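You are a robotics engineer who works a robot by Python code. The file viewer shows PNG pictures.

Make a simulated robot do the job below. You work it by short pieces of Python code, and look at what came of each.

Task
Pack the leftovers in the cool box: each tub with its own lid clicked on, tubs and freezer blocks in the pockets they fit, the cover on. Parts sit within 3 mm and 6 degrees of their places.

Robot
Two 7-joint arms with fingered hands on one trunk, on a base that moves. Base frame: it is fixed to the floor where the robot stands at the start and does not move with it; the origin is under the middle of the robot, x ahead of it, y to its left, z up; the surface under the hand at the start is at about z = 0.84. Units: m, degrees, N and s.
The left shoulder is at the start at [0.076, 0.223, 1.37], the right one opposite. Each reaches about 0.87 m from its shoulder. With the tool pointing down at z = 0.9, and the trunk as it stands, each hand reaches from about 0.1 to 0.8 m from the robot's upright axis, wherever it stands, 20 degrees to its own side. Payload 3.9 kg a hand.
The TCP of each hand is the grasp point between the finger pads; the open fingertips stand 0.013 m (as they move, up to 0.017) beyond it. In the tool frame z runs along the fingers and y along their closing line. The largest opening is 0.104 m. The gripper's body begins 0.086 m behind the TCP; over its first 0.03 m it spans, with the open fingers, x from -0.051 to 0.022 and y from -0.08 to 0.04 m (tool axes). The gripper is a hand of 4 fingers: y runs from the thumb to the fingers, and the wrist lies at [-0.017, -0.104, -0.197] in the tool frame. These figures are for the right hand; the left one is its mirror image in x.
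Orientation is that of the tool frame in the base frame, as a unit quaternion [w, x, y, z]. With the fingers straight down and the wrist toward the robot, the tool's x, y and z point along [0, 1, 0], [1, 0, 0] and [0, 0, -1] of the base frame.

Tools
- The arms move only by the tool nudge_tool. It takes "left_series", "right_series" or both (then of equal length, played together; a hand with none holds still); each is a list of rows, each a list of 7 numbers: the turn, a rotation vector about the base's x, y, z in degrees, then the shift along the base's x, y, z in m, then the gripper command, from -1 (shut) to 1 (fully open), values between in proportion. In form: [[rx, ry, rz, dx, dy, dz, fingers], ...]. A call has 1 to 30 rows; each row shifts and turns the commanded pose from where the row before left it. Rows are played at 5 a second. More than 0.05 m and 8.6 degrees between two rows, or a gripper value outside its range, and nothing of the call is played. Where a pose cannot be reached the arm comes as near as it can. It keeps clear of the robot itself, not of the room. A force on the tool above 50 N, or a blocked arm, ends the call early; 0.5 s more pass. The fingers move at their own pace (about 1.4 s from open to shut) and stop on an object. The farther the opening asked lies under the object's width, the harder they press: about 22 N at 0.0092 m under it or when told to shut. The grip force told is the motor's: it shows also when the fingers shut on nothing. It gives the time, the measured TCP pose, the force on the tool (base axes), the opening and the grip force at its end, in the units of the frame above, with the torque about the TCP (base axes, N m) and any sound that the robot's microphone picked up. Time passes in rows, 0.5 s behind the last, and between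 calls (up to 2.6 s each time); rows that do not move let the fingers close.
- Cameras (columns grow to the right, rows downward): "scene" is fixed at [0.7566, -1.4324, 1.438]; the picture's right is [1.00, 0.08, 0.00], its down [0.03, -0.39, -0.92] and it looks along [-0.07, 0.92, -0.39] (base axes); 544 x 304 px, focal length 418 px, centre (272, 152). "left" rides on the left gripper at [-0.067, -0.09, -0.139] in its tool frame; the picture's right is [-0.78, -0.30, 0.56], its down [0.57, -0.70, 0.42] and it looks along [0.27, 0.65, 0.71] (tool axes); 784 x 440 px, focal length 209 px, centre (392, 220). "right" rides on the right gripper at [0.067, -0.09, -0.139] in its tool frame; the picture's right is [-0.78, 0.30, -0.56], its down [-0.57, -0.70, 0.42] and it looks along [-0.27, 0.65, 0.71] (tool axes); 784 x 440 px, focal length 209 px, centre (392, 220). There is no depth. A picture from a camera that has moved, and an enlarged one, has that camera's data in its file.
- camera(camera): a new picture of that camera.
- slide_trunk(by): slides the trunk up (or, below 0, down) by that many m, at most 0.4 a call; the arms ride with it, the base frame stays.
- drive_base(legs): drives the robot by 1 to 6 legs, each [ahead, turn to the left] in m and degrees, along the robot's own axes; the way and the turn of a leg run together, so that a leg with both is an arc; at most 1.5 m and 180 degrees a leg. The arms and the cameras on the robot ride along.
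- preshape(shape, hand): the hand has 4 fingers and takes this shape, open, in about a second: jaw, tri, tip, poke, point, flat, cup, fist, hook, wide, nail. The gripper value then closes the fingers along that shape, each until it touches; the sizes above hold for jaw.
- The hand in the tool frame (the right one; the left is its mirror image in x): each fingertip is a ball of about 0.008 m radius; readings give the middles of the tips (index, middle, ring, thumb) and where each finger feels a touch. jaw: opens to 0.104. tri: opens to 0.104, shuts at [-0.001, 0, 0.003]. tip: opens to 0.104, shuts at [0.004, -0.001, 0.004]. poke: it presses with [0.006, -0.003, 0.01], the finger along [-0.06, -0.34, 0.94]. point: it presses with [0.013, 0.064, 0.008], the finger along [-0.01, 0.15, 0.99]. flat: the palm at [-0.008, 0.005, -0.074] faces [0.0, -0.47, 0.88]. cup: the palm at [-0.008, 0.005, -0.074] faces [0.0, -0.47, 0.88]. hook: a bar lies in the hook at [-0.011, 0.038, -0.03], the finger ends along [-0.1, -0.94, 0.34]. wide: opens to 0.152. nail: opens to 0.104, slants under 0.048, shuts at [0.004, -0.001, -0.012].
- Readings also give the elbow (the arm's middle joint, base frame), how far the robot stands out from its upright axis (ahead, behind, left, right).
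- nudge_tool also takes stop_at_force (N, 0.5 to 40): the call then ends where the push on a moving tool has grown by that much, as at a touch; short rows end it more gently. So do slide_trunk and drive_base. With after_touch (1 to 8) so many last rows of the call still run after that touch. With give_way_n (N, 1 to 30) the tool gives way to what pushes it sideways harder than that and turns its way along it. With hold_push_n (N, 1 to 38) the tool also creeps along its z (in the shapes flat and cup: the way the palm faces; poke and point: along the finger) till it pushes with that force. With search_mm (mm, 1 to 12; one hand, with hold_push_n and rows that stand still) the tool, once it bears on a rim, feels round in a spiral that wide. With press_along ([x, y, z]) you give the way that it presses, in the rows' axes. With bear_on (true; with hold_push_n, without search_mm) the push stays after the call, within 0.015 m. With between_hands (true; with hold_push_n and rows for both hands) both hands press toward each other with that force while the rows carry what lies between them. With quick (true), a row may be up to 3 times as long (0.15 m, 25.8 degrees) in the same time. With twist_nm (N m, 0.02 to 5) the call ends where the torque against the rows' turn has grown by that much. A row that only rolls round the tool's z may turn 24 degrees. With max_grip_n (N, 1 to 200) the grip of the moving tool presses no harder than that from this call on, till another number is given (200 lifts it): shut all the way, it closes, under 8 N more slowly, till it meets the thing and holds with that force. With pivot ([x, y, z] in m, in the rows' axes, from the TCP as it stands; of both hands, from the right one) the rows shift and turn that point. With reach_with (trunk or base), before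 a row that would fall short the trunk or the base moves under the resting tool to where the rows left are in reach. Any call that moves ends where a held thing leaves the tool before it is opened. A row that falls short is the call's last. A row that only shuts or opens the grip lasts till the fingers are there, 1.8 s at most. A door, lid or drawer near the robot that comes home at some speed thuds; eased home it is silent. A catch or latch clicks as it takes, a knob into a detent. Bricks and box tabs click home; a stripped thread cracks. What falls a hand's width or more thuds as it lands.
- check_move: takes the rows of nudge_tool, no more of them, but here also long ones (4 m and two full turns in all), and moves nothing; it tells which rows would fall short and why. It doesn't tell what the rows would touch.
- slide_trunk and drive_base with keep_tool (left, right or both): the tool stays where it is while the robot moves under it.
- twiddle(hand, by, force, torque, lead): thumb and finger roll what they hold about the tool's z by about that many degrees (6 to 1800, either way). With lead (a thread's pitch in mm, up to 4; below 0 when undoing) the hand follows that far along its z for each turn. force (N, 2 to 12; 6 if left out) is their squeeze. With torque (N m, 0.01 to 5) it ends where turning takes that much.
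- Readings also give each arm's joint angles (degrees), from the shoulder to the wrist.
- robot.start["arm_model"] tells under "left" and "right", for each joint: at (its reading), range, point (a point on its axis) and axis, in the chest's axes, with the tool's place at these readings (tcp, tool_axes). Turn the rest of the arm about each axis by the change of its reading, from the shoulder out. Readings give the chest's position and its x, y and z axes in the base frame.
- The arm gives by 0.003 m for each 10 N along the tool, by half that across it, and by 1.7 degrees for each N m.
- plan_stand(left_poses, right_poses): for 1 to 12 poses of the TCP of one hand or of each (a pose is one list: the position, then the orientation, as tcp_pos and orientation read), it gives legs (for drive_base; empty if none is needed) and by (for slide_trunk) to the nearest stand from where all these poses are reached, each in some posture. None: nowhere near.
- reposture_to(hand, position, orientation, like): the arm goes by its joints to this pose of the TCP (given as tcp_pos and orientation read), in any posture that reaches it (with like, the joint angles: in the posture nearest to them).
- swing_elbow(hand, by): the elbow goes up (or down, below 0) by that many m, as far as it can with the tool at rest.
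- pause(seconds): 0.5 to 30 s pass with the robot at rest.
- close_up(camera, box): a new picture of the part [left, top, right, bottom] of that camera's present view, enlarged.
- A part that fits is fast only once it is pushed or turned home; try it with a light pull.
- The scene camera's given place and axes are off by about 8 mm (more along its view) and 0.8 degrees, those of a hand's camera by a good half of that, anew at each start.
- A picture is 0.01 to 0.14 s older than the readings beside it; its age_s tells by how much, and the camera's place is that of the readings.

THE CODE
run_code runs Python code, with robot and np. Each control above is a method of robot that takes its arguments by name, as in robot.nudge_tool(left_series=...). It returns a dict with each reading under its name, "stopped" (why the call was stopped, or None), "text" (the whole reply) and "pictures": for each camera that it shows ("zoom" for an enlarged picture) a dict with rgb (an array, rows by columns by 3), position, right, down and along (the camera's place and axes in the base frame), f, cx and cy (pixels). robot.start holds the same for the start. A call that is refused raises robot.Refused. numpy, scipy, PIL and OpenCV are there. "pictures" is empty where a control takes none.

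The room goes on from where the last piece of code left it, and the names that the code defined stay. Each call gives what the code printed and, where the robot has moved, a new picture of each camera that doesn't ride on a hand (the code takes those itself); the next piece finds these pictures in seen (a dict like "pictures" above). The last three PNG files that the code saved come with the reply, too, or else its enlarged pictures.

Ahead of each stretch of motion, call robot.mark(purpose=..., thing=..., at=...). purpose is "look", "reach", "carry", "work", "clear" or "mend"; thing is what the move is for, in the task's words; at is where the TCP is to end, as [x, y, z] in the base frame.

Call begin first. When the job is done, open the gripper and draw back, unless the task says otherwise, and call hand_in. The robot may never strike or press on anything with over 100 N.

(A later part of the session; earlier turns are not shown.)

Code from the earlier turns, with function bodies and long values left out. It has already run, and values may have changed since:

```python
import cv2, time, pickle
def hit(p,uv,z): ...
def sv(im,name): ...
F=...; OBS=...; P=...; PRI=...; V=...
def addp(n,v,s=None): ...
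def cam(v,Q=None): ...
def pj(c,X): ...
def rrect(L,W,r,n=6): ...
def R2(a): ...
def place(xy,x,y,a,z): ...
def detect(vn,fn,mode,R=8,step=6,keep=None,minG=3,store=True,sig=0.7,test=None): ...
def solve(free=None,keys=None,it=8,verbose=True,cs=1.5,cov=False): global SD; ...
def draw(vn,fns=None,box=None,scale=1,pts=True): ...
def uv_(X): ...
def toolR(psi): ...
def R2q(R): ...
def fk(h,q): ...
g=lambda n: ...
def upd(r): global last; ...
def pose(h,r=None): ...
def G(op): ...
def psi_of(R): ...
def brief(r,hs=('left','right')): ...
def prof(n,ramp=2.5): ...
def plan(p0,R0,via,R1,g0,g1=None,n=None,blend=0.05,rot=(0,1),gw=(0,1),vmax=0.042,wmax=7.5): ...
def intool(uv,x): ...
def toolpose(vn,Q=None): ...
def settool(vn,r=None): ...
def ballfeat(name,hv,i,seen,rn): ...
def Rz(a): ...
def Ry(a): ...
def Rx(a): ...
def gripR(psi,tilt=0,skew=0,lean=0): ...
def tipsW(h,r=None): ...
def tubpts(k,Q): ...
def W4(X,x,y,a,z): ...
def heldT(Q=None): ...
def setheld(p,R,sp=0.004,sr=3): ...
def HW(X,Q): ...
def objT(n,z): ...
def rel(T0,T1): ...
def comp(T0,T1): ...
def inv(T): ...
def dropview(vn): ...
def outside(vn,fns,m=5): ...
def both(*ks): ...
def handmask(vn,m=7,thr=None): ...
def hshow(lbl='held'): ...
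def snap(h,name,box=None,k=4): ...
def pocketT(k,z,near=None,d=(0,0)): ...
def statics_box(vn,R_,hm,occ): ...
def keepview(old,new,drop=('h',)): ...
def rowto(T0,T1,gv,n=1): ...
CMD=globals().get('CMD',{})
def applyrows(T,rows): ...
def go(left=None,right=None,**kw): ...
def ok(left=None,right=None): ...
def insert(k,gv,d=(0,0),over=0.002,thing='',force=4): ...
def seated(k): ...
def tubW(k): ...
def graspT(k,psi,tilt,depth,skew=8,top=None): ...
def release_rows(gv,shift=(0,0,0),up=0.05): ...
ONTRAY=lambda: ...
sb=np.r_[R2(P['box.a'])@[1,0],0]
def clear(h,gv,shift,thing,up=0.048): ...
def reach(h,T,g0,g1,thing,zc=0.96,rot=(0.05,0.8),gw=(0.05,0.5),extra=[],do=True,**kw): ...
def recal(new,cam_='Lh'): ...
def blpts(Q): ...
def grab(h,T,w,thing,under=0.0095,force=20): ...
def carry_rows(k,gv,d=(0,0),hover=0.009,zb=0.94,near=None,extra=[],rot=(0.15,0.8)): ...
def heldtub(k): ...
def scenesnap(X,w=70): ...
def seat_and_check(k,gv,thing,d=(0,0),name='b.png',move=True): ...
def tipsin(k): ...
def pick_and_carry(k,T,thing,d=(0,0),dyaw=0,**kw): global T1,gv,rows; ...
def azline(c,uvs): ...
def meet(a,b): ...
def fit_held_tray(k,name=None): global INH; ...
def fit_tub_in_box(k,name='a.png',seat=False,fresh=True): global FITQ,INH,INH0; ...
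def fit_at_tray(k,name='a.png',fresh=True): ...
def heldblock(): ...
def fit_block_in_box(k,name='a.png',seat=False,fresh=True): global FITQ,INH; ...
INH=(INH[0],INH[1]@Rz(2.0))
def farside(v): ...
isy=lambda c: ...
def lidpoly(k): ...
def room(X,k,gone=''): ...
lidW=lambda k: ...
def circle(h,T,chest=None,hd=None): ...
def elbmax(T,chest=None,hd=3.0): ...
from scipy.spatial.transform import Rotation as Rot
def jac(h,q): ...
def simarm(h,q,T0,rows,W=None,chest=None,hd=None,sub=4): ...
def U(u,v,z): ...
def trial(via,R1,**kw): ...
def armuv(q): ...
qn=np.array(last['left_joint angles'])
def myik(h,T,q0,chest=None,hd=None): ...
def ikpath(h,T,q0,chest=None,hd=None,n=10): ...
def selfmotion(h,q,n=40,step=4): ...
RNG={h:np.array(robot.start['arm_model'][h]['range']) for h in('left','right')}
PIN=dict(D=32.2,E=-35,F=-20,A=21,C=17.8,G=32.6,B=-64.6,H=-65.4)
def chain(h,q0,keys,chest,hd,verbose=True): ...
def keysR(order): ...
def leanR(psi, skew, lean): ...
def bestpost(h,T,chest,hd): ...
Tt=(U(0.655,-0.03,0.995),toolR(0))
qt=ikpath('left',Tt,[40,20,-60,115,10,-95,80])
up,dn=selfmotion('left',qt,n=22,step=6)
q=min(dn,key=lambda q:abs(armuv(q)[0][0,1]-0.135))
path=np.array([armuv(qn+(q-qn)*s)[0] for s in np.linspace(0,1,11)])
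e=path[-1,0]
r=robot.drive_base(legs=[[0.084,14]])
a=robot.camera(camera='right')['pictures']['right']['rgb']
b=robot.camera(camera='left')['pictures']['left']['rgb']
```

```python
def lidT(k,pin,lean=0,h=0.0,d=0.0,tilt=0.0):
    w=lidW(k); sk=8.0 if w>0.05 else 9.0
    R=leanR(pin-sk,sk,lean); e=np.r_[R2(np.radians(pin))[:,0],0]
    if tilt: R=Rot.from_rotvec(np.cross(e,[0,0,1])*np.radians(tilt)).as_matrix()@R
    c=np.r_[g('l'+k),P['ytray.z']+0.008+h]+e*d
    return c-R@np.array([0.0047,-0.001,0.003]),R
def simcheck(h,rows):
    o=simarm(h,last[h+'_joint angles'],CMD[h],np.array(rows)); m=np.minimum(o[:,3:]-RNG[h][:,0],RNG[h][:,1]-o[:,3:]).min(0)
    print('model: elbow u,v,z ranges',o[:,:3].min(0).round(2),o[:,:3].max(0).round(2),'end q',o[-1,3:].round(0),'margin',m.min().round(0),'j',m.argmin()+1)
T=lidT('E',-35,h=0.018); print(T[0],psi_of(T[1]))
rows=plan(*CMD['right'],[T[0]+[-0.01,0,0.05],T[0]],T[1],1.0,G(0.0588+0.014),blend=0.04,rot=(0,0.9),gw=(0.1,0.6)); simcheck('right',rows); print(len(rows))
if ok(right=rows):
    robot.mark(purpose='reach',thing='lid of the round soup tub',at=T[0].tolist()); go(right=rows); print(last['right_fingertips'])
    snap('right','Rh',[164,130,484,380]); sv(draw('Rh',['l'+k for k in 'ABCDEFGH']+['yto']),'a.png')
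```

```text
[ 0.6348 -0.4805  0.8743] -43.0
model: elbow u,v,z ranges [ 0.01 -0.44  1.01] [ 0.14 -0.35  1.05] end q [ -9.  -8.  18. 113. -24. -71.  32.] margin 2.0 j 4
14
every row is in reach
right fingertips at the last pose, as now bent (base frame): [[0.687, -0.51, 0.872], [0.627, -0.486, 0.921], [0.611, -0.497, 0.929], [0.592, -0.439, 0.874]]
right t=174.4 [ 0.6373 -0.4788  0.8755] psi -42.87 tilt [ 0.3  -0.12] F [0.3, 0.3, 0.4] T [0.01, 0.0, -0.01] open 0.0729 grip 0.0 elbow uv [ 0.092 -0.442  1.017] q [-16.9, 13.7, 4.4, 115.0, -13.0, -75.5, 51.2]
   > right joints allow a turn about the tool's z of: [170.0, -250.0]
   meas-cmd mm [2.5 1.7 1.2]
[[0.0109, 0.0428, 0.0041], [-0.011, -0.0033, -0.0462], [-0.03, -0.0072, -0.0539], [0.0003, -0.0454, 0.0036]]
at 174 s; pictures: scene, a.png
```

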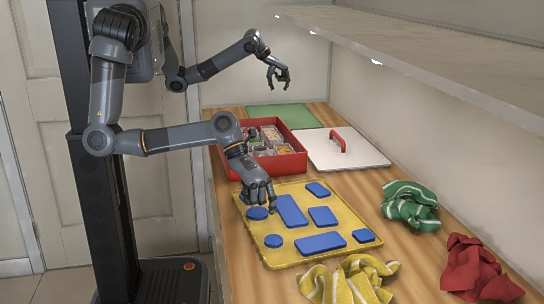

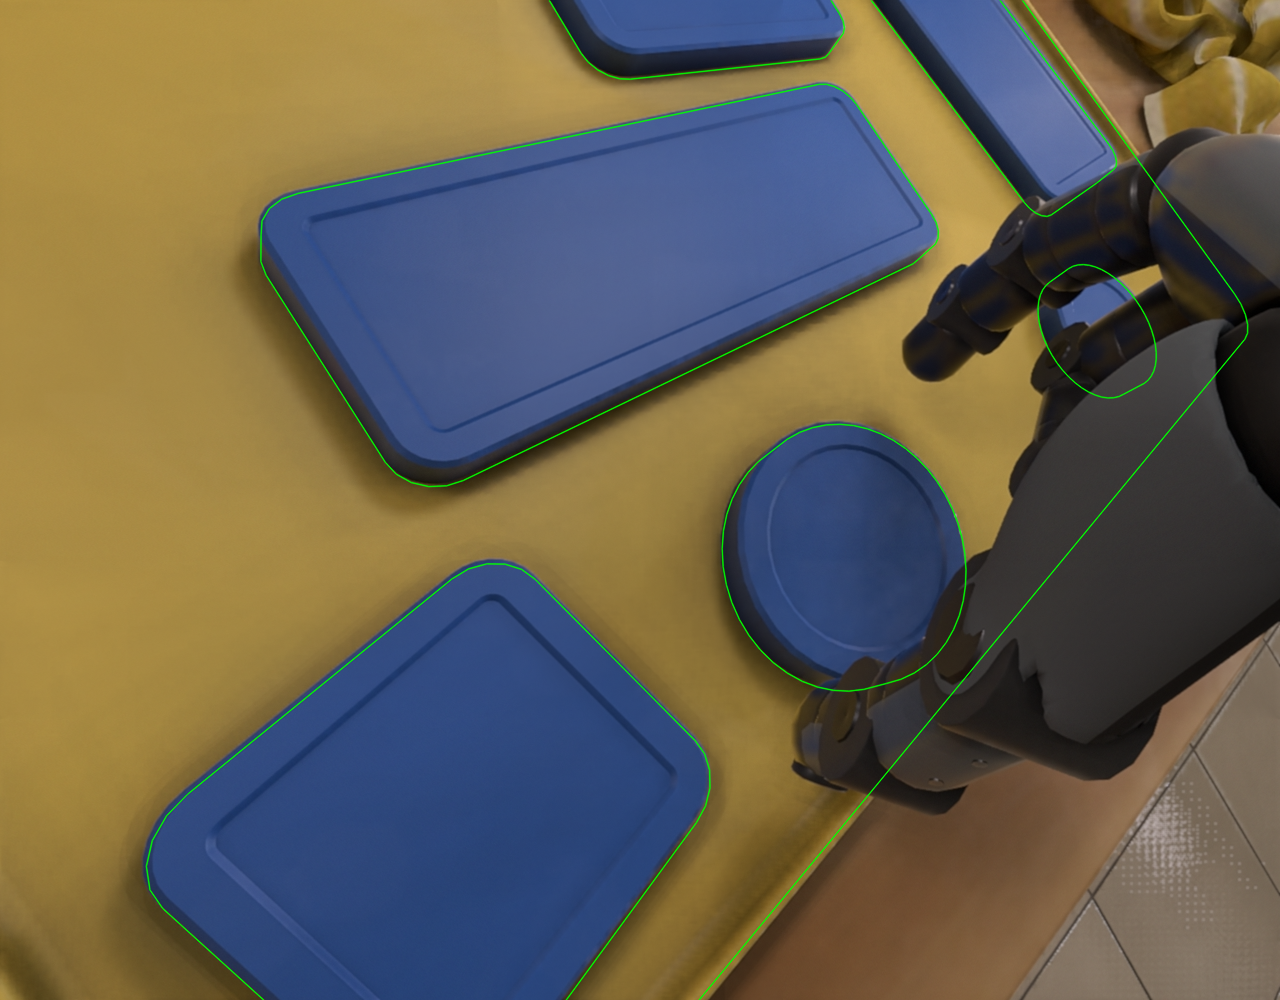

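```python
addp('lid.c',0.001,0.0007); addp('lid.b',0.0065,0.002)
def lidxyi(k,Q,c): return rrect(Q[f'l{k}.L']-2*c,None,0) if k in 'EF' else rrect(Q[f'l{k}.L']-2*c,Q[f'l{k}.W']-2*c,max(Q['lid.r']-c,0.0008))
def lidpts(k,Q):
    o=lidxyi(k,Q,0); return np.vstack([place(o,0,0,0,0),place(o,0,0,0,Q['lid.h']-Q['lid.c']),place(lidxyi(k,Q,Q['lid.c']),0,0,0,Q['lid.h'])])
def onT(X,x,y,a,z): return np.c_[X[:,:2]@R2(a).T+[x,y],X[:,2]+z]
for k in 'ABCDEFGH':
    F['l'+k]=(lambda k:lambda Q:(onT(lidpts(k,Q),Q[f'l{k}.x'],Q[f'l{k}.y'],Q[f'l{k}.a'],Q['ytray.z']),True))(k)
    F['r'+k]=(lambda k:lambda Q:(place(lidxyi(k,Q,Q['lid.b']),Q[f'l{k}.x'],Q[f'l{k}.y'],Q[f'l{k}.a'],Q['ytray.z']+Q['lid.h']),False))(k)
print(len(rrect(0.05,None,0)))
hm=handmask('Rh')
for R_ in(10,5):
    for k in 'ABCDE': detect('Rh','l'+k,'lid',R=R_,step=8,keep=hm)
    solve(free=lambda k:k.startswith('Rh'),cs=R_/2.5,verbose=R_==5)
print(toolpose('Rh')[0]-CMD['right'][0])
im=draw('Rh',['l'+k for k in 'ABCDE']+['rA','rD','rE']); sv(im,'a.png')
sv(draw('Rh',['lE','rE','lD'],box=[620,380,1020,820],scale=3),'b.png')
print({k:len(v[0]) for k,v in OBS.items() if k[0]=='Rh'})
```

```text
48
{'Rh': (404, 0.71)}
[ 0.0012  0.001  -0.0004]
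{('Rh', 'lA'): 105, ('Rh', 'lB'): 52, ('Rh', 'lC'): 41, ('Rh', 'lD'): 151, ('Rh', 'lE'): 55}
at 174 s; pictures: a.png, b.png
```

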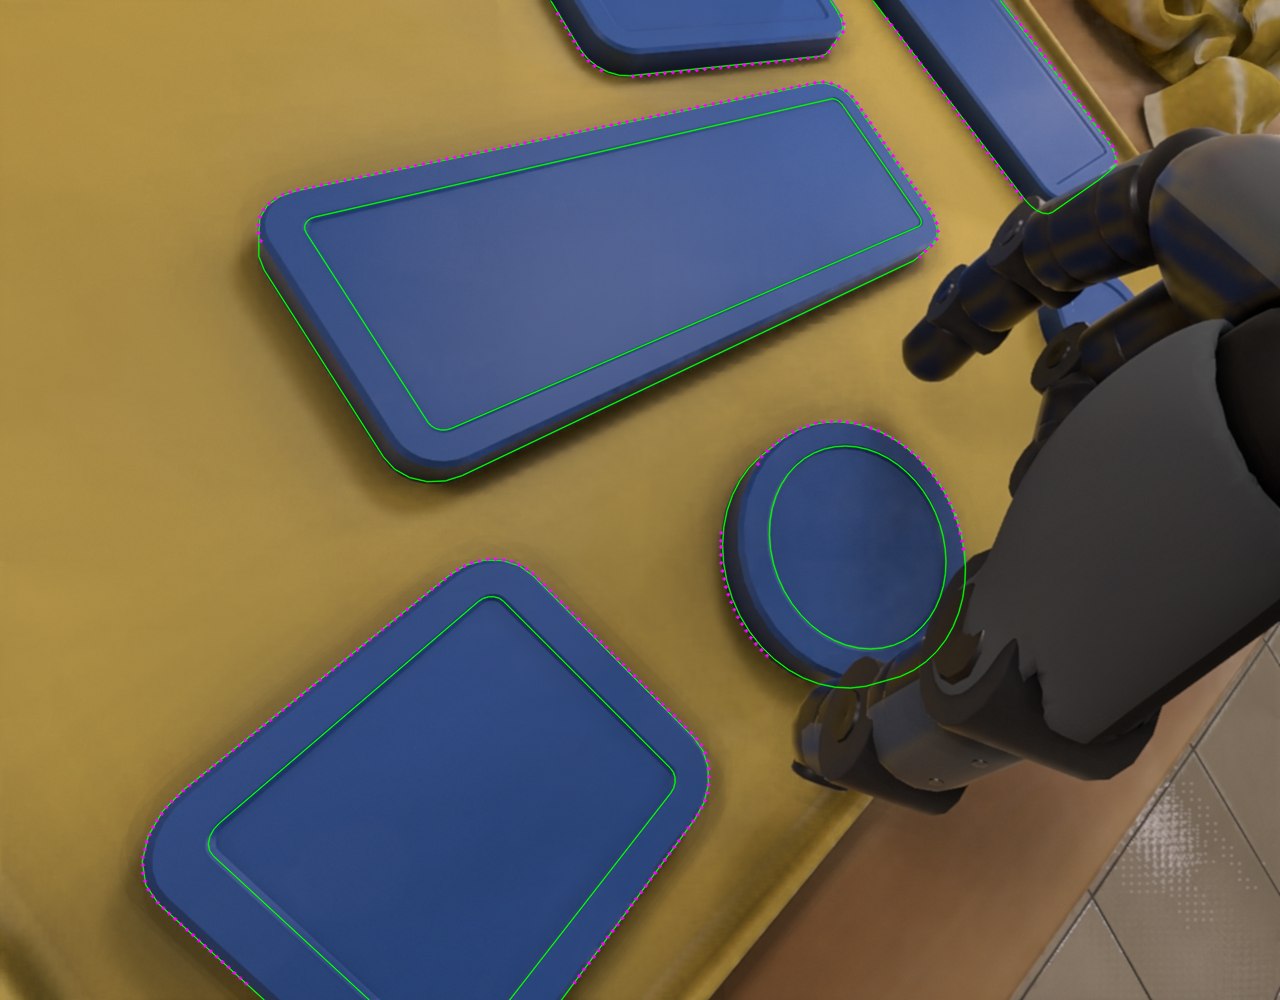

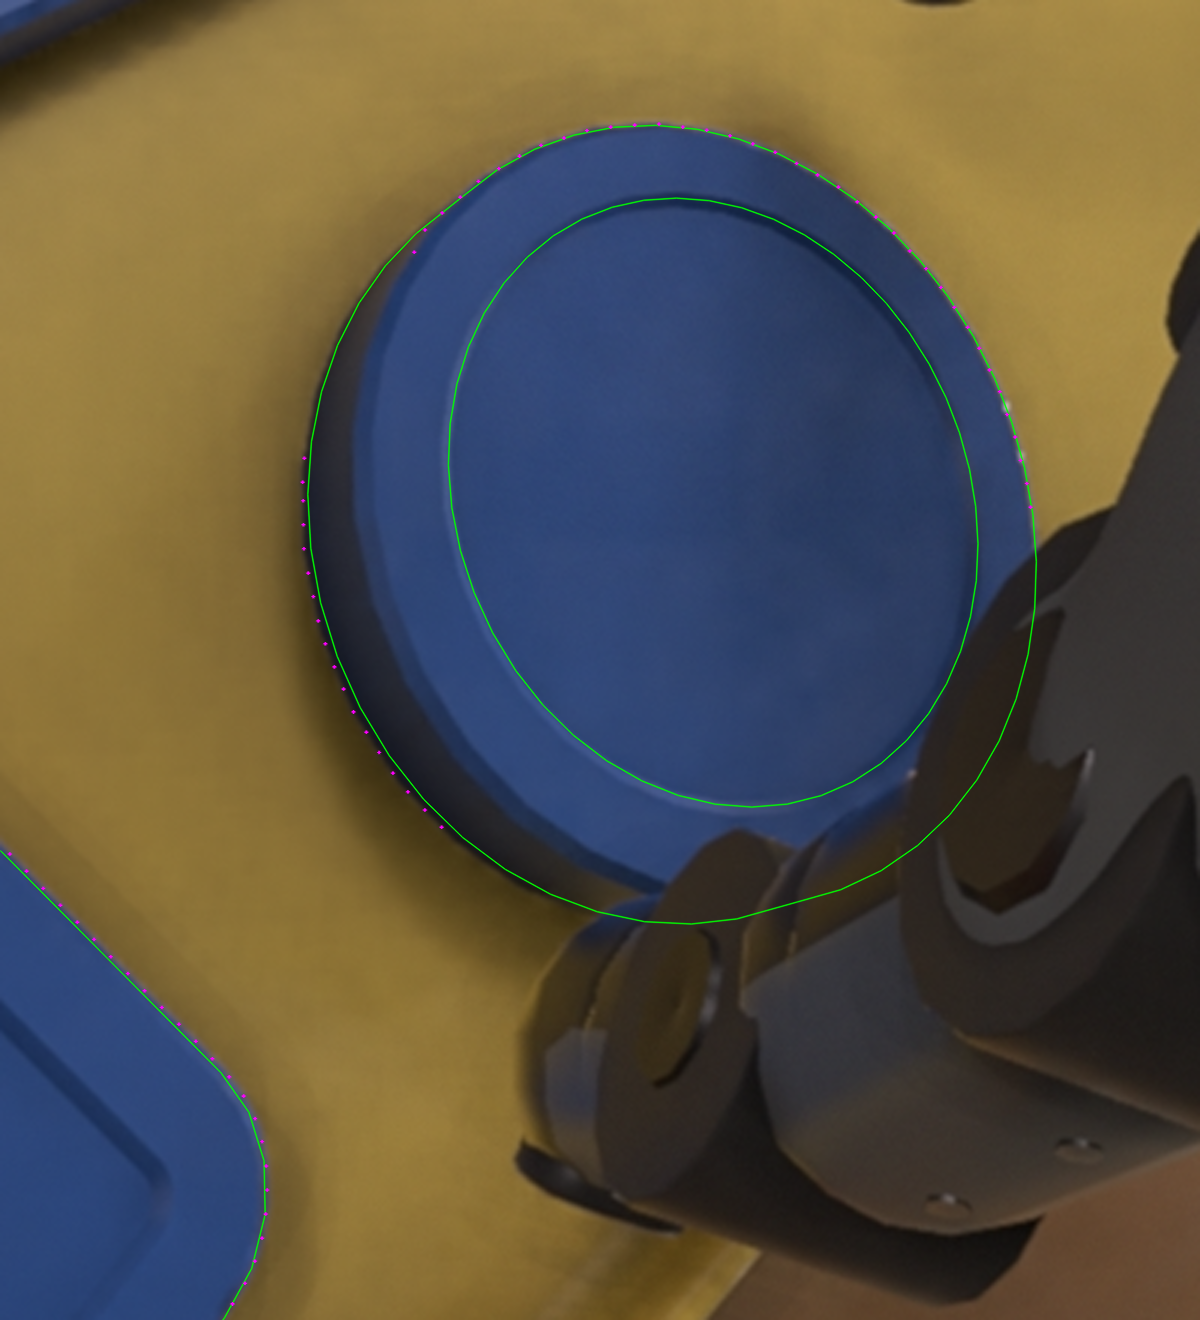

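```python
for k in 'ABCDEFGH':
    F['b'+k]=(lambda k:lambda Q:(place(lidxyi(k,Q,0),Q[f'l{k}.x'],Q[f'l{k}.y'],Q[f'l{k}.a'],Q['ytray.z']),False))(k)
def facing(vn,z,sgn=1,thr=0.25):
    c=cam(vn)
    def k(p,n):
        X=hit(c,p,z); e=pj(c,X-[0,0,0.003])-p; e/=np.linalg.norm(e,axis=1)[:,None]
        return sgn*(e*n).sum(1)>thr
    return k
def lids_on_tray(vn,R_,hm,ks,occ=[]):
    oc=outside(vn,occ,6) if occ else (lambda p,n:np.ones(len(p),bool))
    for k in ks:
        detect(vn,'l'+k,'lid',R=R_,step=8,keep=both(hm,oc,facing(vn,0.8545,-1)))
        if R_<=5: detect(vn,'b'+k,'up',R=R_,step=8,keep=both(hm,oc,facing(vn,0.8453,1)),sig=1.0,minG=2)
lids_on_tray('Rh',5,hm,'ABCDE')
keepview('Rh','R5'); tmp={k:OBS.pop(k) for k in list(OBS) if k[0] in('Lh','Rh','Sh')}
print(sorted(set((v,f[0]) for v,f in OBS)))
before=dict(P)
solve(free=lambda k:k.startswith(('R5','R0','R2','R3','R4','right.','lid.','ytray')) or (k[0]=='l' and k[1] in 'ABCDEFGH'),verbose=True)
print({k:round((P[k]-before[k])*1000,2) for k in P if abs(P[k]-before[k])>0.00015})
for a in 'tr':
    for i in range(3): P[f'Rh.{a}{i}']=P[f'R5.{a}{i}']
print(toolpose('Rh')[0]-CMD['right'][0], toolpose('Rh')[0]-np.array(last['right_tcp_pos']))
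def tipsW_(vn): p,R=toolpose(vn); return p+V[vn]['tips']@R.T
def drawtips(vn,im,box=(0,0),scale=1,rad=(0.0065,0.008)):
    c=cam(vn)
    for i,r_ in zip((0,3),rad):
        X=tipsW_(vn)[i]; u=pj(c,X); d=np.linalg.norm(X-c['position']); al=(X-c['position'])@c['along']
        cv2.circle(im,tuple(int(round(x)) for x in (u-np.array(box[:2]))*scale),int(r_*c['f']/al*scale),(255,80,0),1,cv2.LINE_AA)
    return im
bx=[620,280,1060,830]; sv(drawtips('R5',draw('R5',['lE','bE','rE','lA','bA','lD'],box=bx,scale=2.5),bx,2.5),'b.png')
```

```text
[('L0', 'b'), ('L0', 'i'), ('L0', 'l'), ('L0', 'p'), ('L0', 'r'), ('L2', 'l'), ('L2', 'p'), ('L3', 'l'), ('L3', 'p'), ('L7', 'p'), ('R0', 'b'), ('R0', 'i'), ('R0', 'l'), ('R0', 'p'), ('R0', 'r'), ('R2', 'l'), ('R3', 'l'), ('R3', 'p'), ('R4', 'l'), ('R4', 'p'), ('R5', 'l'), ('S0', 'b'), ('S0', 'i'), ('S0', 'l'), ('S0', 'p'), ('S0', 'r')]
{'R0': (1509, 0.1), 'S0': (625, 0.13), 'L0': (475, 0.11), 'L2': (514, 0.14), 'R2': (580, 0.13), 'L3': (683, 0.09), 'R3': (1071, 0.12), 'R4': (585, 0.21), 'R5': (303, 0.09)}
{'right.r0': np.float64(0.18), 'right.t1': np.float64(0.16), 'right.r1': np.float64(-0.25), 'R0.r0': np.float64(-0.27), 'R0.t1': np.float64(-0.2), 'R0.r1': np.float64(0.31), 'R0.r2': np.float64(-0.15), 'lid.h': np.float64(0.94), 'lD.W': np.float64(0.29), 'lA.a': np.float64(0.17), 'lG.a': np.float64(0.33), 'lC.a': np.float64(0.23), 'lC.W': np.float64(0.19), 'lB.a': np.float64(0.16), 'lH.a': np.float64(1.87), 'lH.L': np.float64(0.16), 'lE.L': np.float64(0.16), 'R2.r0': np.float64(0.19), 'R2.r1': np.float64(-0.21), 'R2.t2': np.float64(0.15), 'R3.r0': np.float64(-0.19), 'R3.t1': np.float64(-0.16), 'R4.r1': np.float64(0.33), 'lid.c': np.float64(0.28), 'R5.t1': np.float64(-1.34), 'R5.t2': np.float64(-0.68), 'R5.r0': np.float64(-4.01), 'R5.r1':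 np.float64(1.16), 'R5.r2': np.float64(-2.92)}
[0.0014 0.0011 0.0007] [-0.0011 -0.0006 -0.0006]
at 174 s; pictures: b.png
```

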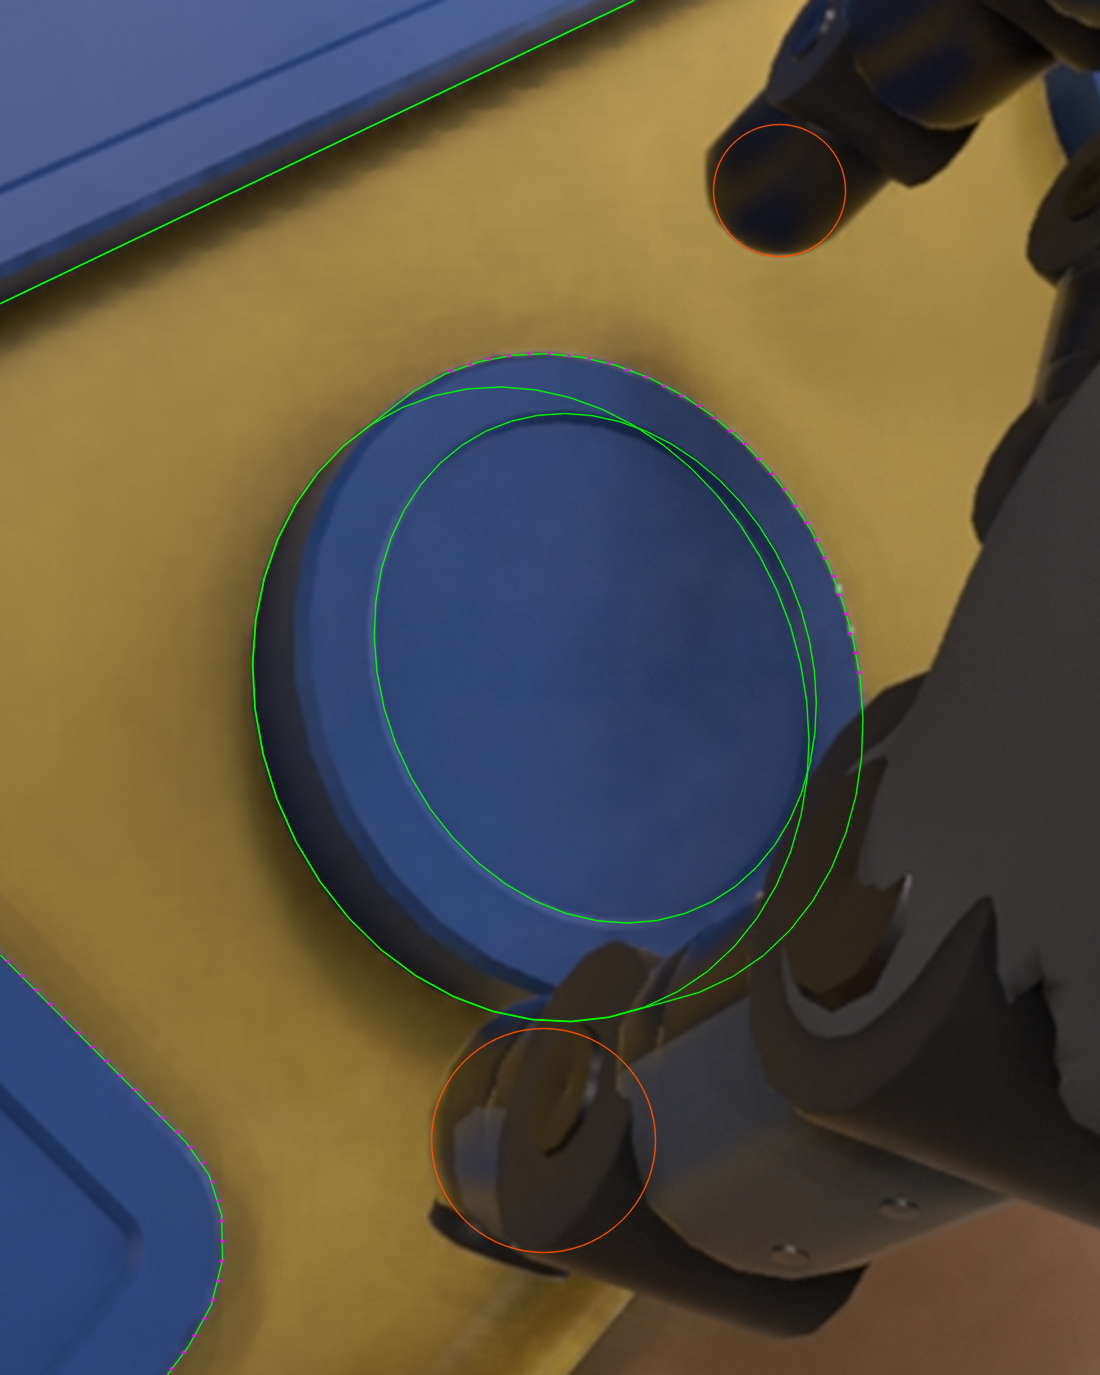

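```python
T=lidT('E',-35); cur=toolpose('Rh'); d=T[0]-cur[0]; print(T[0],(d*1000).round(1))
g0=G(0.0588+0.014); g1=G(0.0588+0.008)
rows=[[0,0,0,d[0],d[1],d[2]*0.3,g0],[0,0,0,0,0,d[2]*0.7+0.003,g1]]+[[0,0,0,0,0,-0.001,g1]]*5
robot.mark(purpose='reach',thing='lid of the round soup tub',at=T[0].tolist()); r=go(right=rows,stop_at_force=2.5)
print(last['right_fingertips'],last.get('right_touch'))
def fit_tray(ks,occ=[],box=[164,130,484,380],name=None,fresh=True):
    if fresh: snap('right','Rh',box)
    hm=handmask('Rh')
    for R_ in(12,4):
        for k in ks: detect('Rh','l'+k,'lid',R=R_,step=8,keep=both(hm,facing('Rh',0.8545,-1),*([outside('Rh',occ,6)] if occ else [])))
        solve(free=lambda k:k.startswith('Rh'),cs=R_/2.5,verbose=R_==4)
    p=toolpose('Rh')[0]; print('tool',p,'- cmd',((p-CMD['right'][0])*1000).round(1),'- meas',((p-np.array(last['right_tcp_pos']))*1000).round(1),'sd',np.round([SD['Rh.t%d'%i]*1000 for i in range(3)],2))
    if name: sv(drawtips('Rh',draw('Rh')),name)
    return hm
hm=fit_tray('ABCDE',name='a.png'); print('tips',tipsW_('Rh')[[0,3]]-np.r_[g('lE'),P['ytray.z']])
```

```text
[ 0.6348 -0.4805  0.8563] [ -1.4  -1.2 -18.6]
right t=176.8 [ 0.636  -0.48    0.8571] psi -42.72 tilt [ 0.2  -0.16] F [-0.4, 0.2, 0.9] T [0.01, -0.03, 0.01] open 0.0675 grip 0.1 elbow uv [ 0.088 -0.439  1.018] q [-17.5, 13.0, 3.9, 112.5, -14.1, -72.3, 52.2]
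   > right_touch: [[0.015, 0.0434, 0.0136], -, -, -]
   > right joints allow a turn about the tool's z of: [170.0, -250.0]
   > stopped in row 7 (right hand): the force on the tool changed by as much as was asked; the commanded pose now lies on the row's line, as far along as the tool got
[[0.0097, 0.0398, 0.0038], [-0.011, -0.0033, -0.0462], [-0.03, -0.0072, -0.0539], [-0.0002, -0.0418, 0.0032]] [[0.015, 0.0434, 0.0136], None, None, None]
{'Rh': (317, 0.15)}
tool [ 0.6345 -0.4796  0.8568] - cmd [-1.5  0.4 -0.3] - meas [-1.5  0.4 -0.3] sd [0.1  0.09 0.04]
tips [[ 0.033  -0.0231  0.0076]
 [-0.0336  0.0251  0.0084]]
at 177 s; pictures: scene, a.png
```

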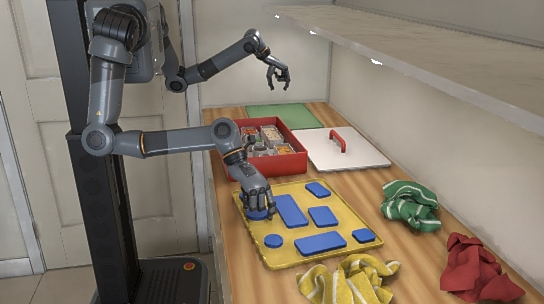

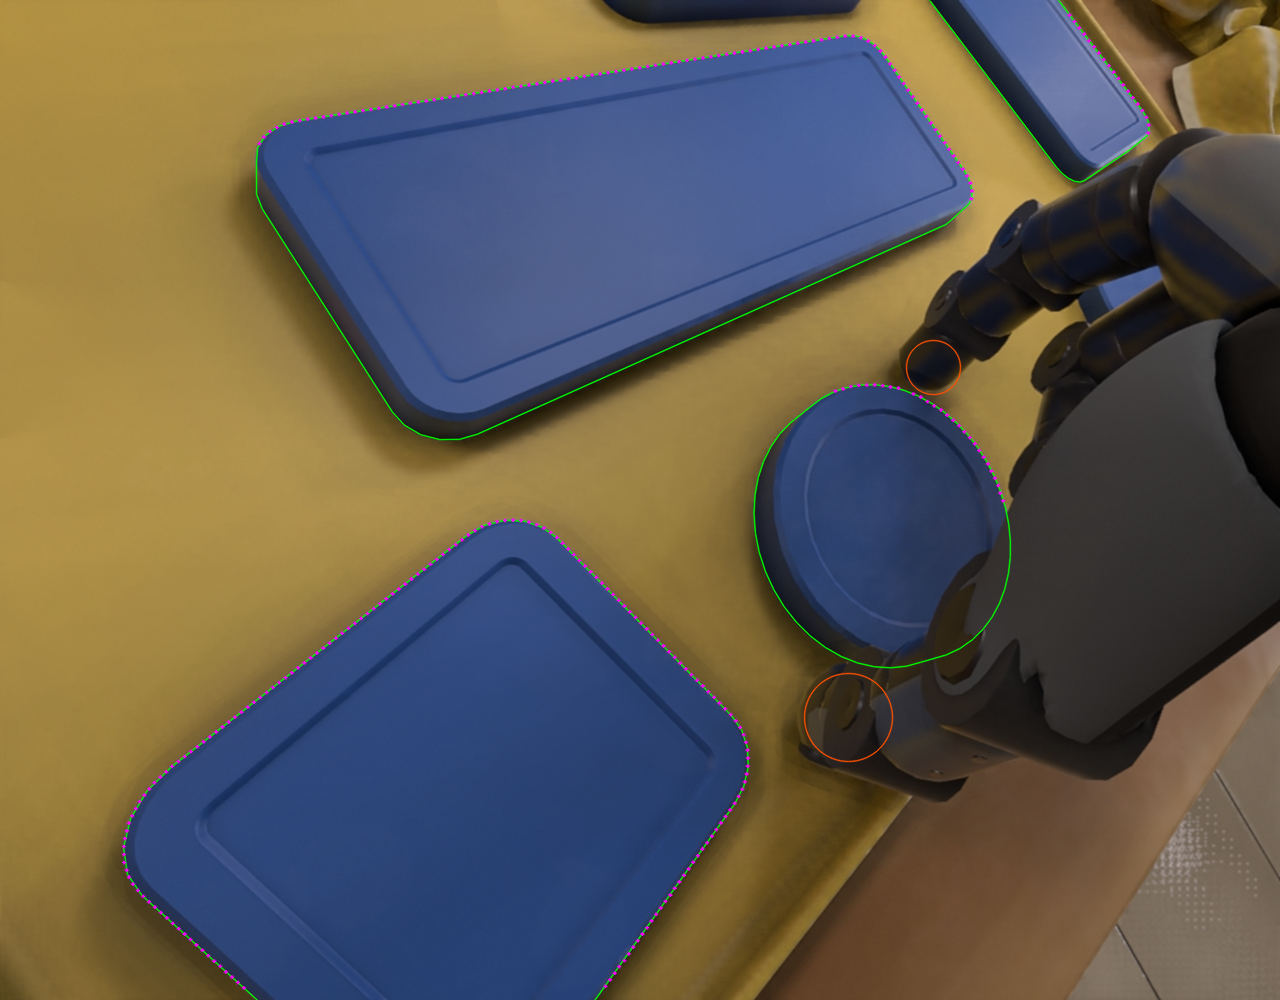

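```python
def heldlid(k):
    F['hs']=lambda Q:(HW(lidpts(k,Q),Q),True)
    F['hr']=lambda Q:(HW(place(lidxyi(k,Q,Q['lid.b']),0,0,0,Q['lid.h']),Q),False)
    F['ht']=lambda Q:(HW(place(lidxyi(k,Q,Q['lid.c']*0+0),0,0,0,Q['lid.h']-Q['lid.c']),Q),False)
    F['hb']=lambda Q:(HW(place(lidxyi(k,Q,0),0,0,0,0),Q),False)
def fit_held_lid_tray(k,others,name=None):
    global INH
    heldlid(k); setheld(*objT('l'+k,P['ytray.z']),0.003,3); PRI['h.z']=(P['h.z'],0.0004);PRI['h.r1']=(0,0.01);PRI['h.r2']=(0,0.01)
    if k in 'EF': PRI['h.a']=(P['h.a'],0)
    hm=fit_tray(others,occ=['hs'])
    for R_ in(20,7,3):
        detect('Rh','hs','lid',R=R_,step=6,keep=both(hm,facing('Rh',0.8545,-1)))
        if R_<10: detect('Rh','ht','blue',R=min(R_,4),step=6,keep=both(hm,facing('Rh',0.8545,1,0.5)),sig=1.0,minG=2)
        solve(free=lambda k:k.startswith(('Rh','h.')),cs=R_/2.5,verbose=R_==3)
    hshow(); INH=rel(toolpose('Rh'),heldT()); print('in hand',INH[0])
    if name: sv(drawtips('Rh',draw('Rh')),name)
gv=G(0.059-0.0095)
robot.mark(purpose='reach',thing='lid of the round soup tub',at=CMD['right'][0].tolist())
go(right=[[0,0,0,0,0,0,gv]]*2,max_grip_n=20); print(last['right_fingertips'])
fit_held_lid_tray('E','ABCD','a.png')
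```

```text
right t=178.5 [ 0.6361 -0.4799  0.8575] psi -42.72 tilt [ 0.2  -0.16] F [-0.7, 1.4, 1.2] T [-0.02, -0.03, 0.03] open 0.0522 grip 8.4 elbow uv [ 0.088 -0.439  1.018] q [-17.5, 13.0, 3.9, 112.6, -14.0, -72.4, 52.1]
   > left_mean force: [0.22, 0.1, 0.07]
   > right_mean force: [0.09, -0.15, 1.22]
   > right_touch: [[0.0103, 0.0277, 0.0047], -, -, [0.0002, -0.0309, 0.0034]]
   > right joints allow a turn about the tool's z of: [170.0, -250.0]
   meas-cmd mm [0.1 0.1 0.4]
[[0.0102, 0.0321, 0.0036], [-0.0113, -0.0024, -0.0531], [-0.0297, -0.0066, -0.0603], [-0.0015, -0.0367, 0.0034]]
{'Rh': (289, 0.12)}
tool [ 0.6345 -0.4795  0.8571] - cmd [-1.5  0.5 -0. ] - meas [-1.6  0.4 -0.4] sd [0.11 0.13 0.05]
{'Rh': (330, 0.12)}
held [ 635.9 -475.9  845.4] yaw 0.00 roll -0.03 pitch -0.13 sd [0.14 0.26 0.34 0.   0.22 0.26]
in hand [ 0.0036 -0.0014  0.0117]
at 178 s; pictures: scene, a.png
```

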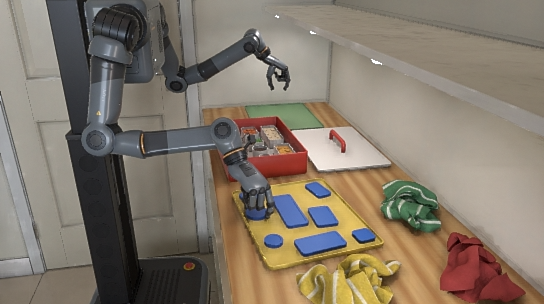

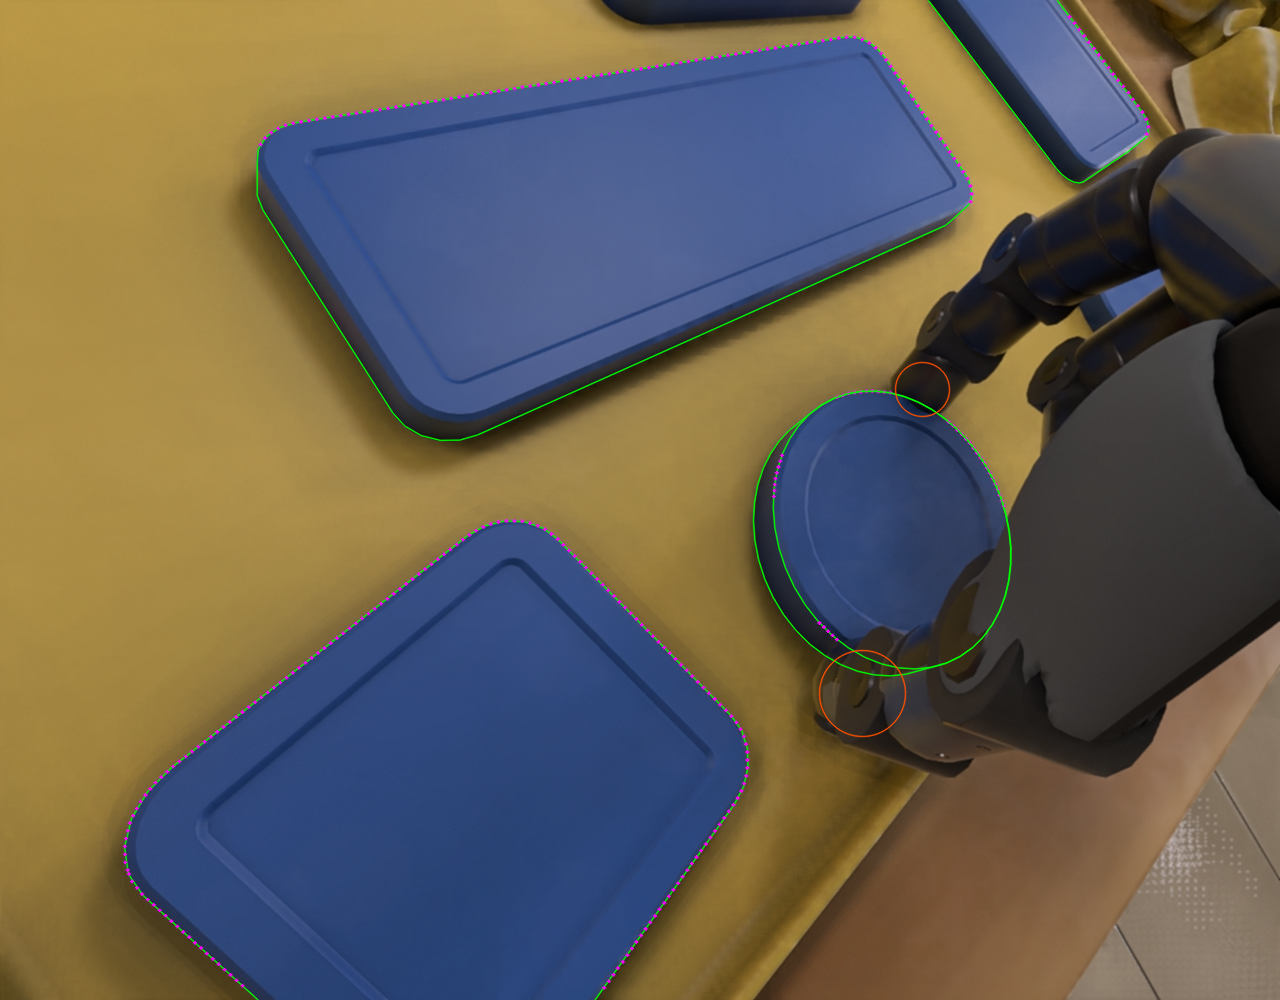

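```python
RIM=lambda: P['flo.z']+P['tub.h']
def lid_target(k,z,yaw,d=(0,0)):
    return np.r_[g('t'+k)+R2(P['box.a']-np.pi/2)@np.array(d),z],Rz(yaw)
def carry_lid(k,gv,yaw,thing,hover=0.008,d=(0,0),zb=0.945,rot=(0.1,0.8),tilt=0,do=True):
    Tl=lid_target(k,RIM()+hover,yaw,d)
    if tilt: Tl=(Tl[0],Rot.from_rotvec(-sb*np.radians(tilt)).as_matrix()@Tl[1])
    T0=CMD['right']; T1=comp(Tl,inv(INH)); zc=zb+(T1[0][2]-Tl[0][2]); e=T1[0]-T0[0]; e[2]=0; L=np.linalg.norm(e); e/=L
    via=[np.r_[T0[0][:2],T0[0][2]+0.035],np.r_[(T0[0]+e*0.06)[:2],zc],np.r_[T1[0][:2],zc],T1[0]]
    rows=plan(*T0,via,T1[1],gv,blend=0.03,rot=rot,vmax=0.04); print(len(rows),T1[0],psi_of(T1[1])); simcheck('right',rows)
    if not ok(right=rows) or not do: return None
    robot.mark(purpose='carry',thing=thing,at=T1[0].tolist()); return go(right=rows)
print(RIM(), F['tE'](P)[0][0], F['iE'](P)[0][0])
r=carry_lid('E',gv,35,'lid of the round soup tub')
snap('right','Rh',[164,130,484,380]); setheld(*comp(toolpose('Rh'),INH),0.001,2)
sv(draw('Rh',['hs','hr']+['t'+k for k in 'ABCDEFGH']+['sI','sJ','rimi']),'a.png')
```

```text
0.895452096909848 [ 0.6347 -0.1389  0.8951] [ 0.6341 -0.1389  0.8951]
14 [ 0.6099 -0.1425  0.9151] -7.833550128431705
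model: elbow u,v,z ranges [ 0.09 -0.44  1.  ] [ 0.15 -0.4   1.02] end q [ -7.   8. -38. 119. -27. -86.  51.] margin 12.0 j 4
every row is in reach
right fingertips at the last pose, as now bent (base frame): [[0.642, -0.138, 0.91], [0.605, -0.154, 0.967], [0.598, -0.172, 0.975], [0.572, -0.139, 0.911]]
right t=181.7 [ 0.6089 -0.1429  0.9121] psi -8.19 tilt [0.41 0.05] F [-0.4, -0.1, 0.3] T [0.0, 0.0, -0.01] open 0.0525 grip 8.0 elbow uv [ 0.152 -0.424  1.006] q [-5.1, 12.5, -40.3, 119.3, -24.4, -87.4, 55.9]
   > right_touch: [[0.0082, 0.0278, 0.0045], -, -, [0.0002, -0.0311, 0.0038]]
   > right joints allow a turn about the tool's z of: [40.0, -280.0]
   meas-cmd mm [-1.  -0.4 -3. ]
at 182 s; pictures: scene, a.png
```

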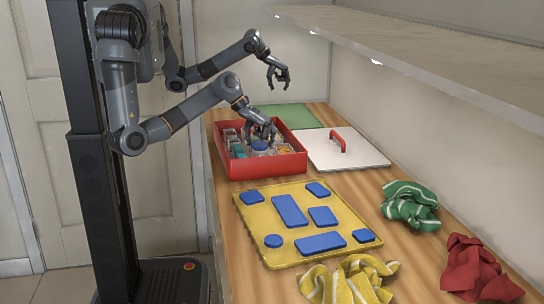

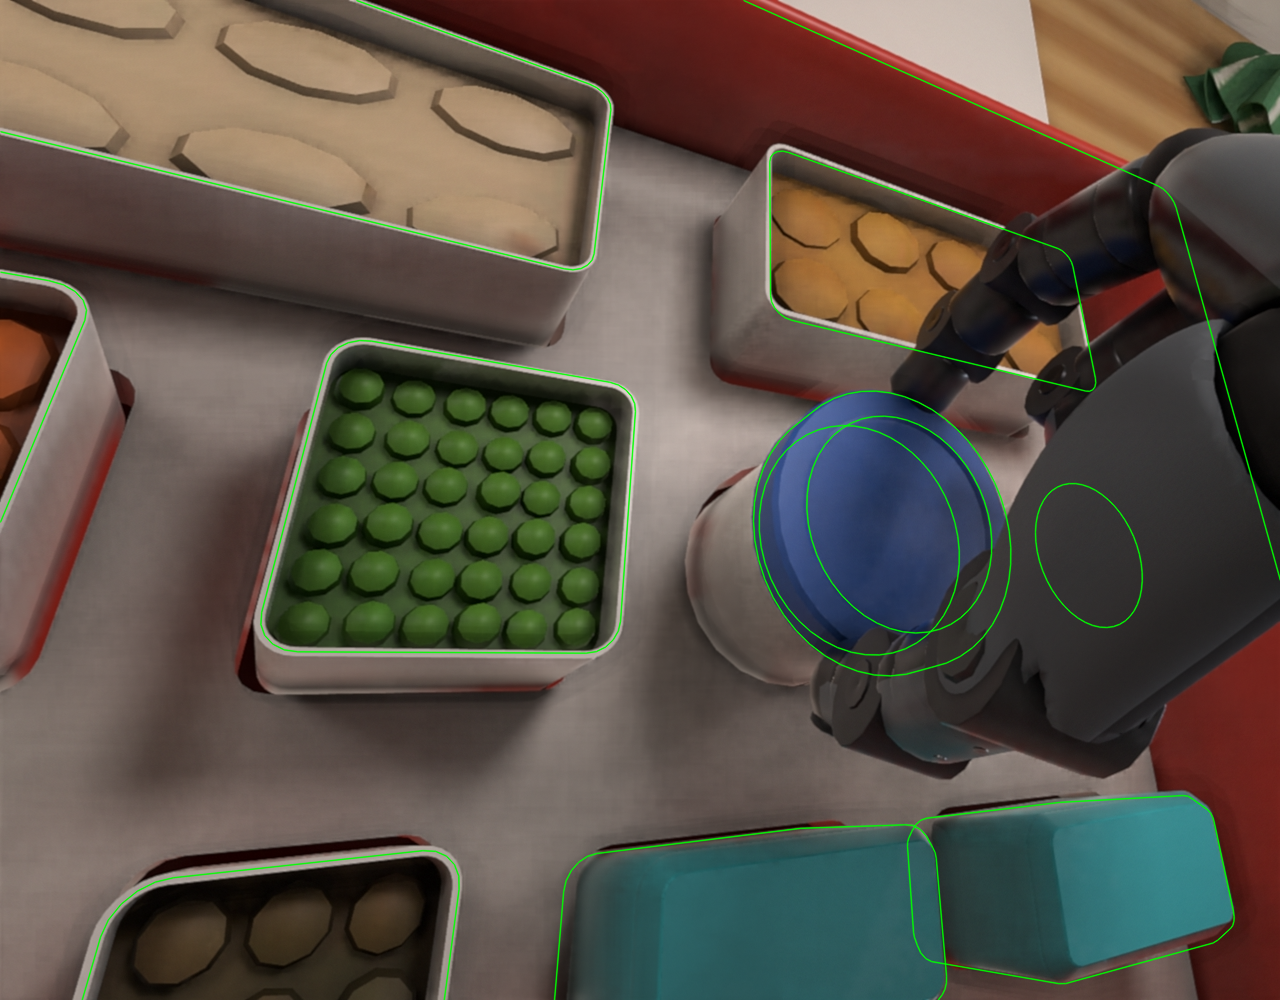

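```python
for k in 'ABCDEFGH':
    for j in list(OBS):
        if j[1] in('t'+k,'i'+k,'s'+k,'t'+k+'o'): OBS.pop(j)
    for a,s in(('x',0.0007),('y',0.0007),('a',0.0 if k in 'EF' else 0.01)): PRI[f't{k}.{a}']=(P[f't{k}.{a}'],s)
for k in 'IJ':
    for a,s in(('x',0.0007),('y',0.0007),('a',0.015)): PRI[f't{k}.{a}']=(P[f't{k}.{a}'],s)
OBS={k:v for k,v in OBS.items()} if False else OBS
keepview('Lh','L9'); keepview('Rh','R6'); dropview('L9'); dropview('R6'); dropview('Rh')
hmL=handmask('L9'); hmR=handmask('R6'); ocR=outside('R6',['hs'],6)
def tubfree(k): return k[0]=='t' and k[1] in 'ABCDEFGHIJ' and k[3] in 'xya'
for R_ in(8,4,3):
    for k in 'BEF':
        detect('L9','t'+k,'rim',R=R_,step=6,keep=hmL)
        if R_<8: detect('L9','i'+k,'up',R=R_,step=6,keep=hmL,sig=1.0)
    detect('L9','sJ','cyan',R=R_,step=8,keep=hmL,sig=1.0,minG=2); detect('L9','rimi','any',R=min(R_,4),step=14,keep=hmL,sig=1.2)
    for k in 'ABCDH':
        detect('R6','t'+k,'rim',R=R_+2,step=6,keep=both(hmR,ocR))
        if R_<8: detect('R6','i'+k,'up',R=R_,step=6,keep=both(hmR,ocR),sig=1.0)
    detect('R6','sJ','cyan',R=R_+2,step=8,keep=hmR,sig=1.0,minG=2)
    solve(free=lambda k:k.startswith(('L9','R6')) or tubfree(k),cs=R_/3,verbose=R_==3)
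print({k:(round((P[k]-PRI[k][0])*1000,2),round(SD.get(k,0)*1000,2)) for k in P if tubfree(k)})
print('tool',toolpose('R6')[0],toolpose('R6')[0]-np.array(last['right_tcp_pos']))
sv(draw('R6',['hs','sE','pE','pD','pB','pH','sJ']+['t'+k for k in 'ABCDH']+['i'+k for k in 'ABCDH']),'a.png'); sv(draw('L9',box=[0,0,1100,800]),'b.png')
```

```text
{'L9': (659, 0.15), 'R6': (1082, 0.13)}
{'tH.x': (np.float64(-0.05), np.float64(0.17)), 'tH.y': (np.float64(0.34), np.float64(0.26)), 'tH.a': (np.float64(-0.21), np.float64(3.18)), 'tB.x': (np.float64(0.84), np.float64(0.16)), 'tB.y': (np.float64(0.17), np.float64(0.23)), 'tB.a': (np.float64(-16.92), np.float64(1.94)), 'tG.x': (np.float64(0.0), 0), 'tG.y': (np.float64(0.0), 0), 'tG.a': (np.float64(0.0), 0), 'tC.x': (np.float64(0.11), np.float64(0.23)), 'tC.y': (np.float64(0.19), np.float64(0.24)), 'tC.a': (np.float64(-0.05), np.float64(2.07)), 'tA.x': (np.float64(0.59), np.float64(0.22)), 'tA.y': (np.float64(-0.17), np.float64(0.23)), 'tA.a': (np.float64(-2.75), np.float64(1.59)), 'tD.x': (np.float64(-0.05), np.float64(0.17)), 'tD.y': (np.float64(-0.14), np.float64(0.23)), 'tD.a': (np.float64(-10.31), np.float64(1.83)), 'tE.x': (np.float64(-0.06), np.float64(0.13)), 'tE.y': (np.float64(-0.4), np.float64(0.24)), 'tE.a': (0.0, 0), 'tF.x': (np.float64(0.31), np.float64(0.15)), 'tF.y': (np.float64(0.08), np.float64(0.23)), 'tF.a': (0.0, 0), 'tI.x': (np.float64(0.0), 0), 'tI.y': (np.float64(0.0), 0), 'tI.a': (np.float64(0.0), 0), 'tJ.x': (np.float64(-0.04), np.float64(0.13)), 'tJ.y': (np.float64(0.56), np.float64(0.24)), 'tJ.a': (np.float64(21.94), np.float64(3.03))}
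tool [ 0.6085 -0.143   0.9125] [-0.0004 -0.0001  0.0004]
at 182 s; pictures: a.png, b.png
```

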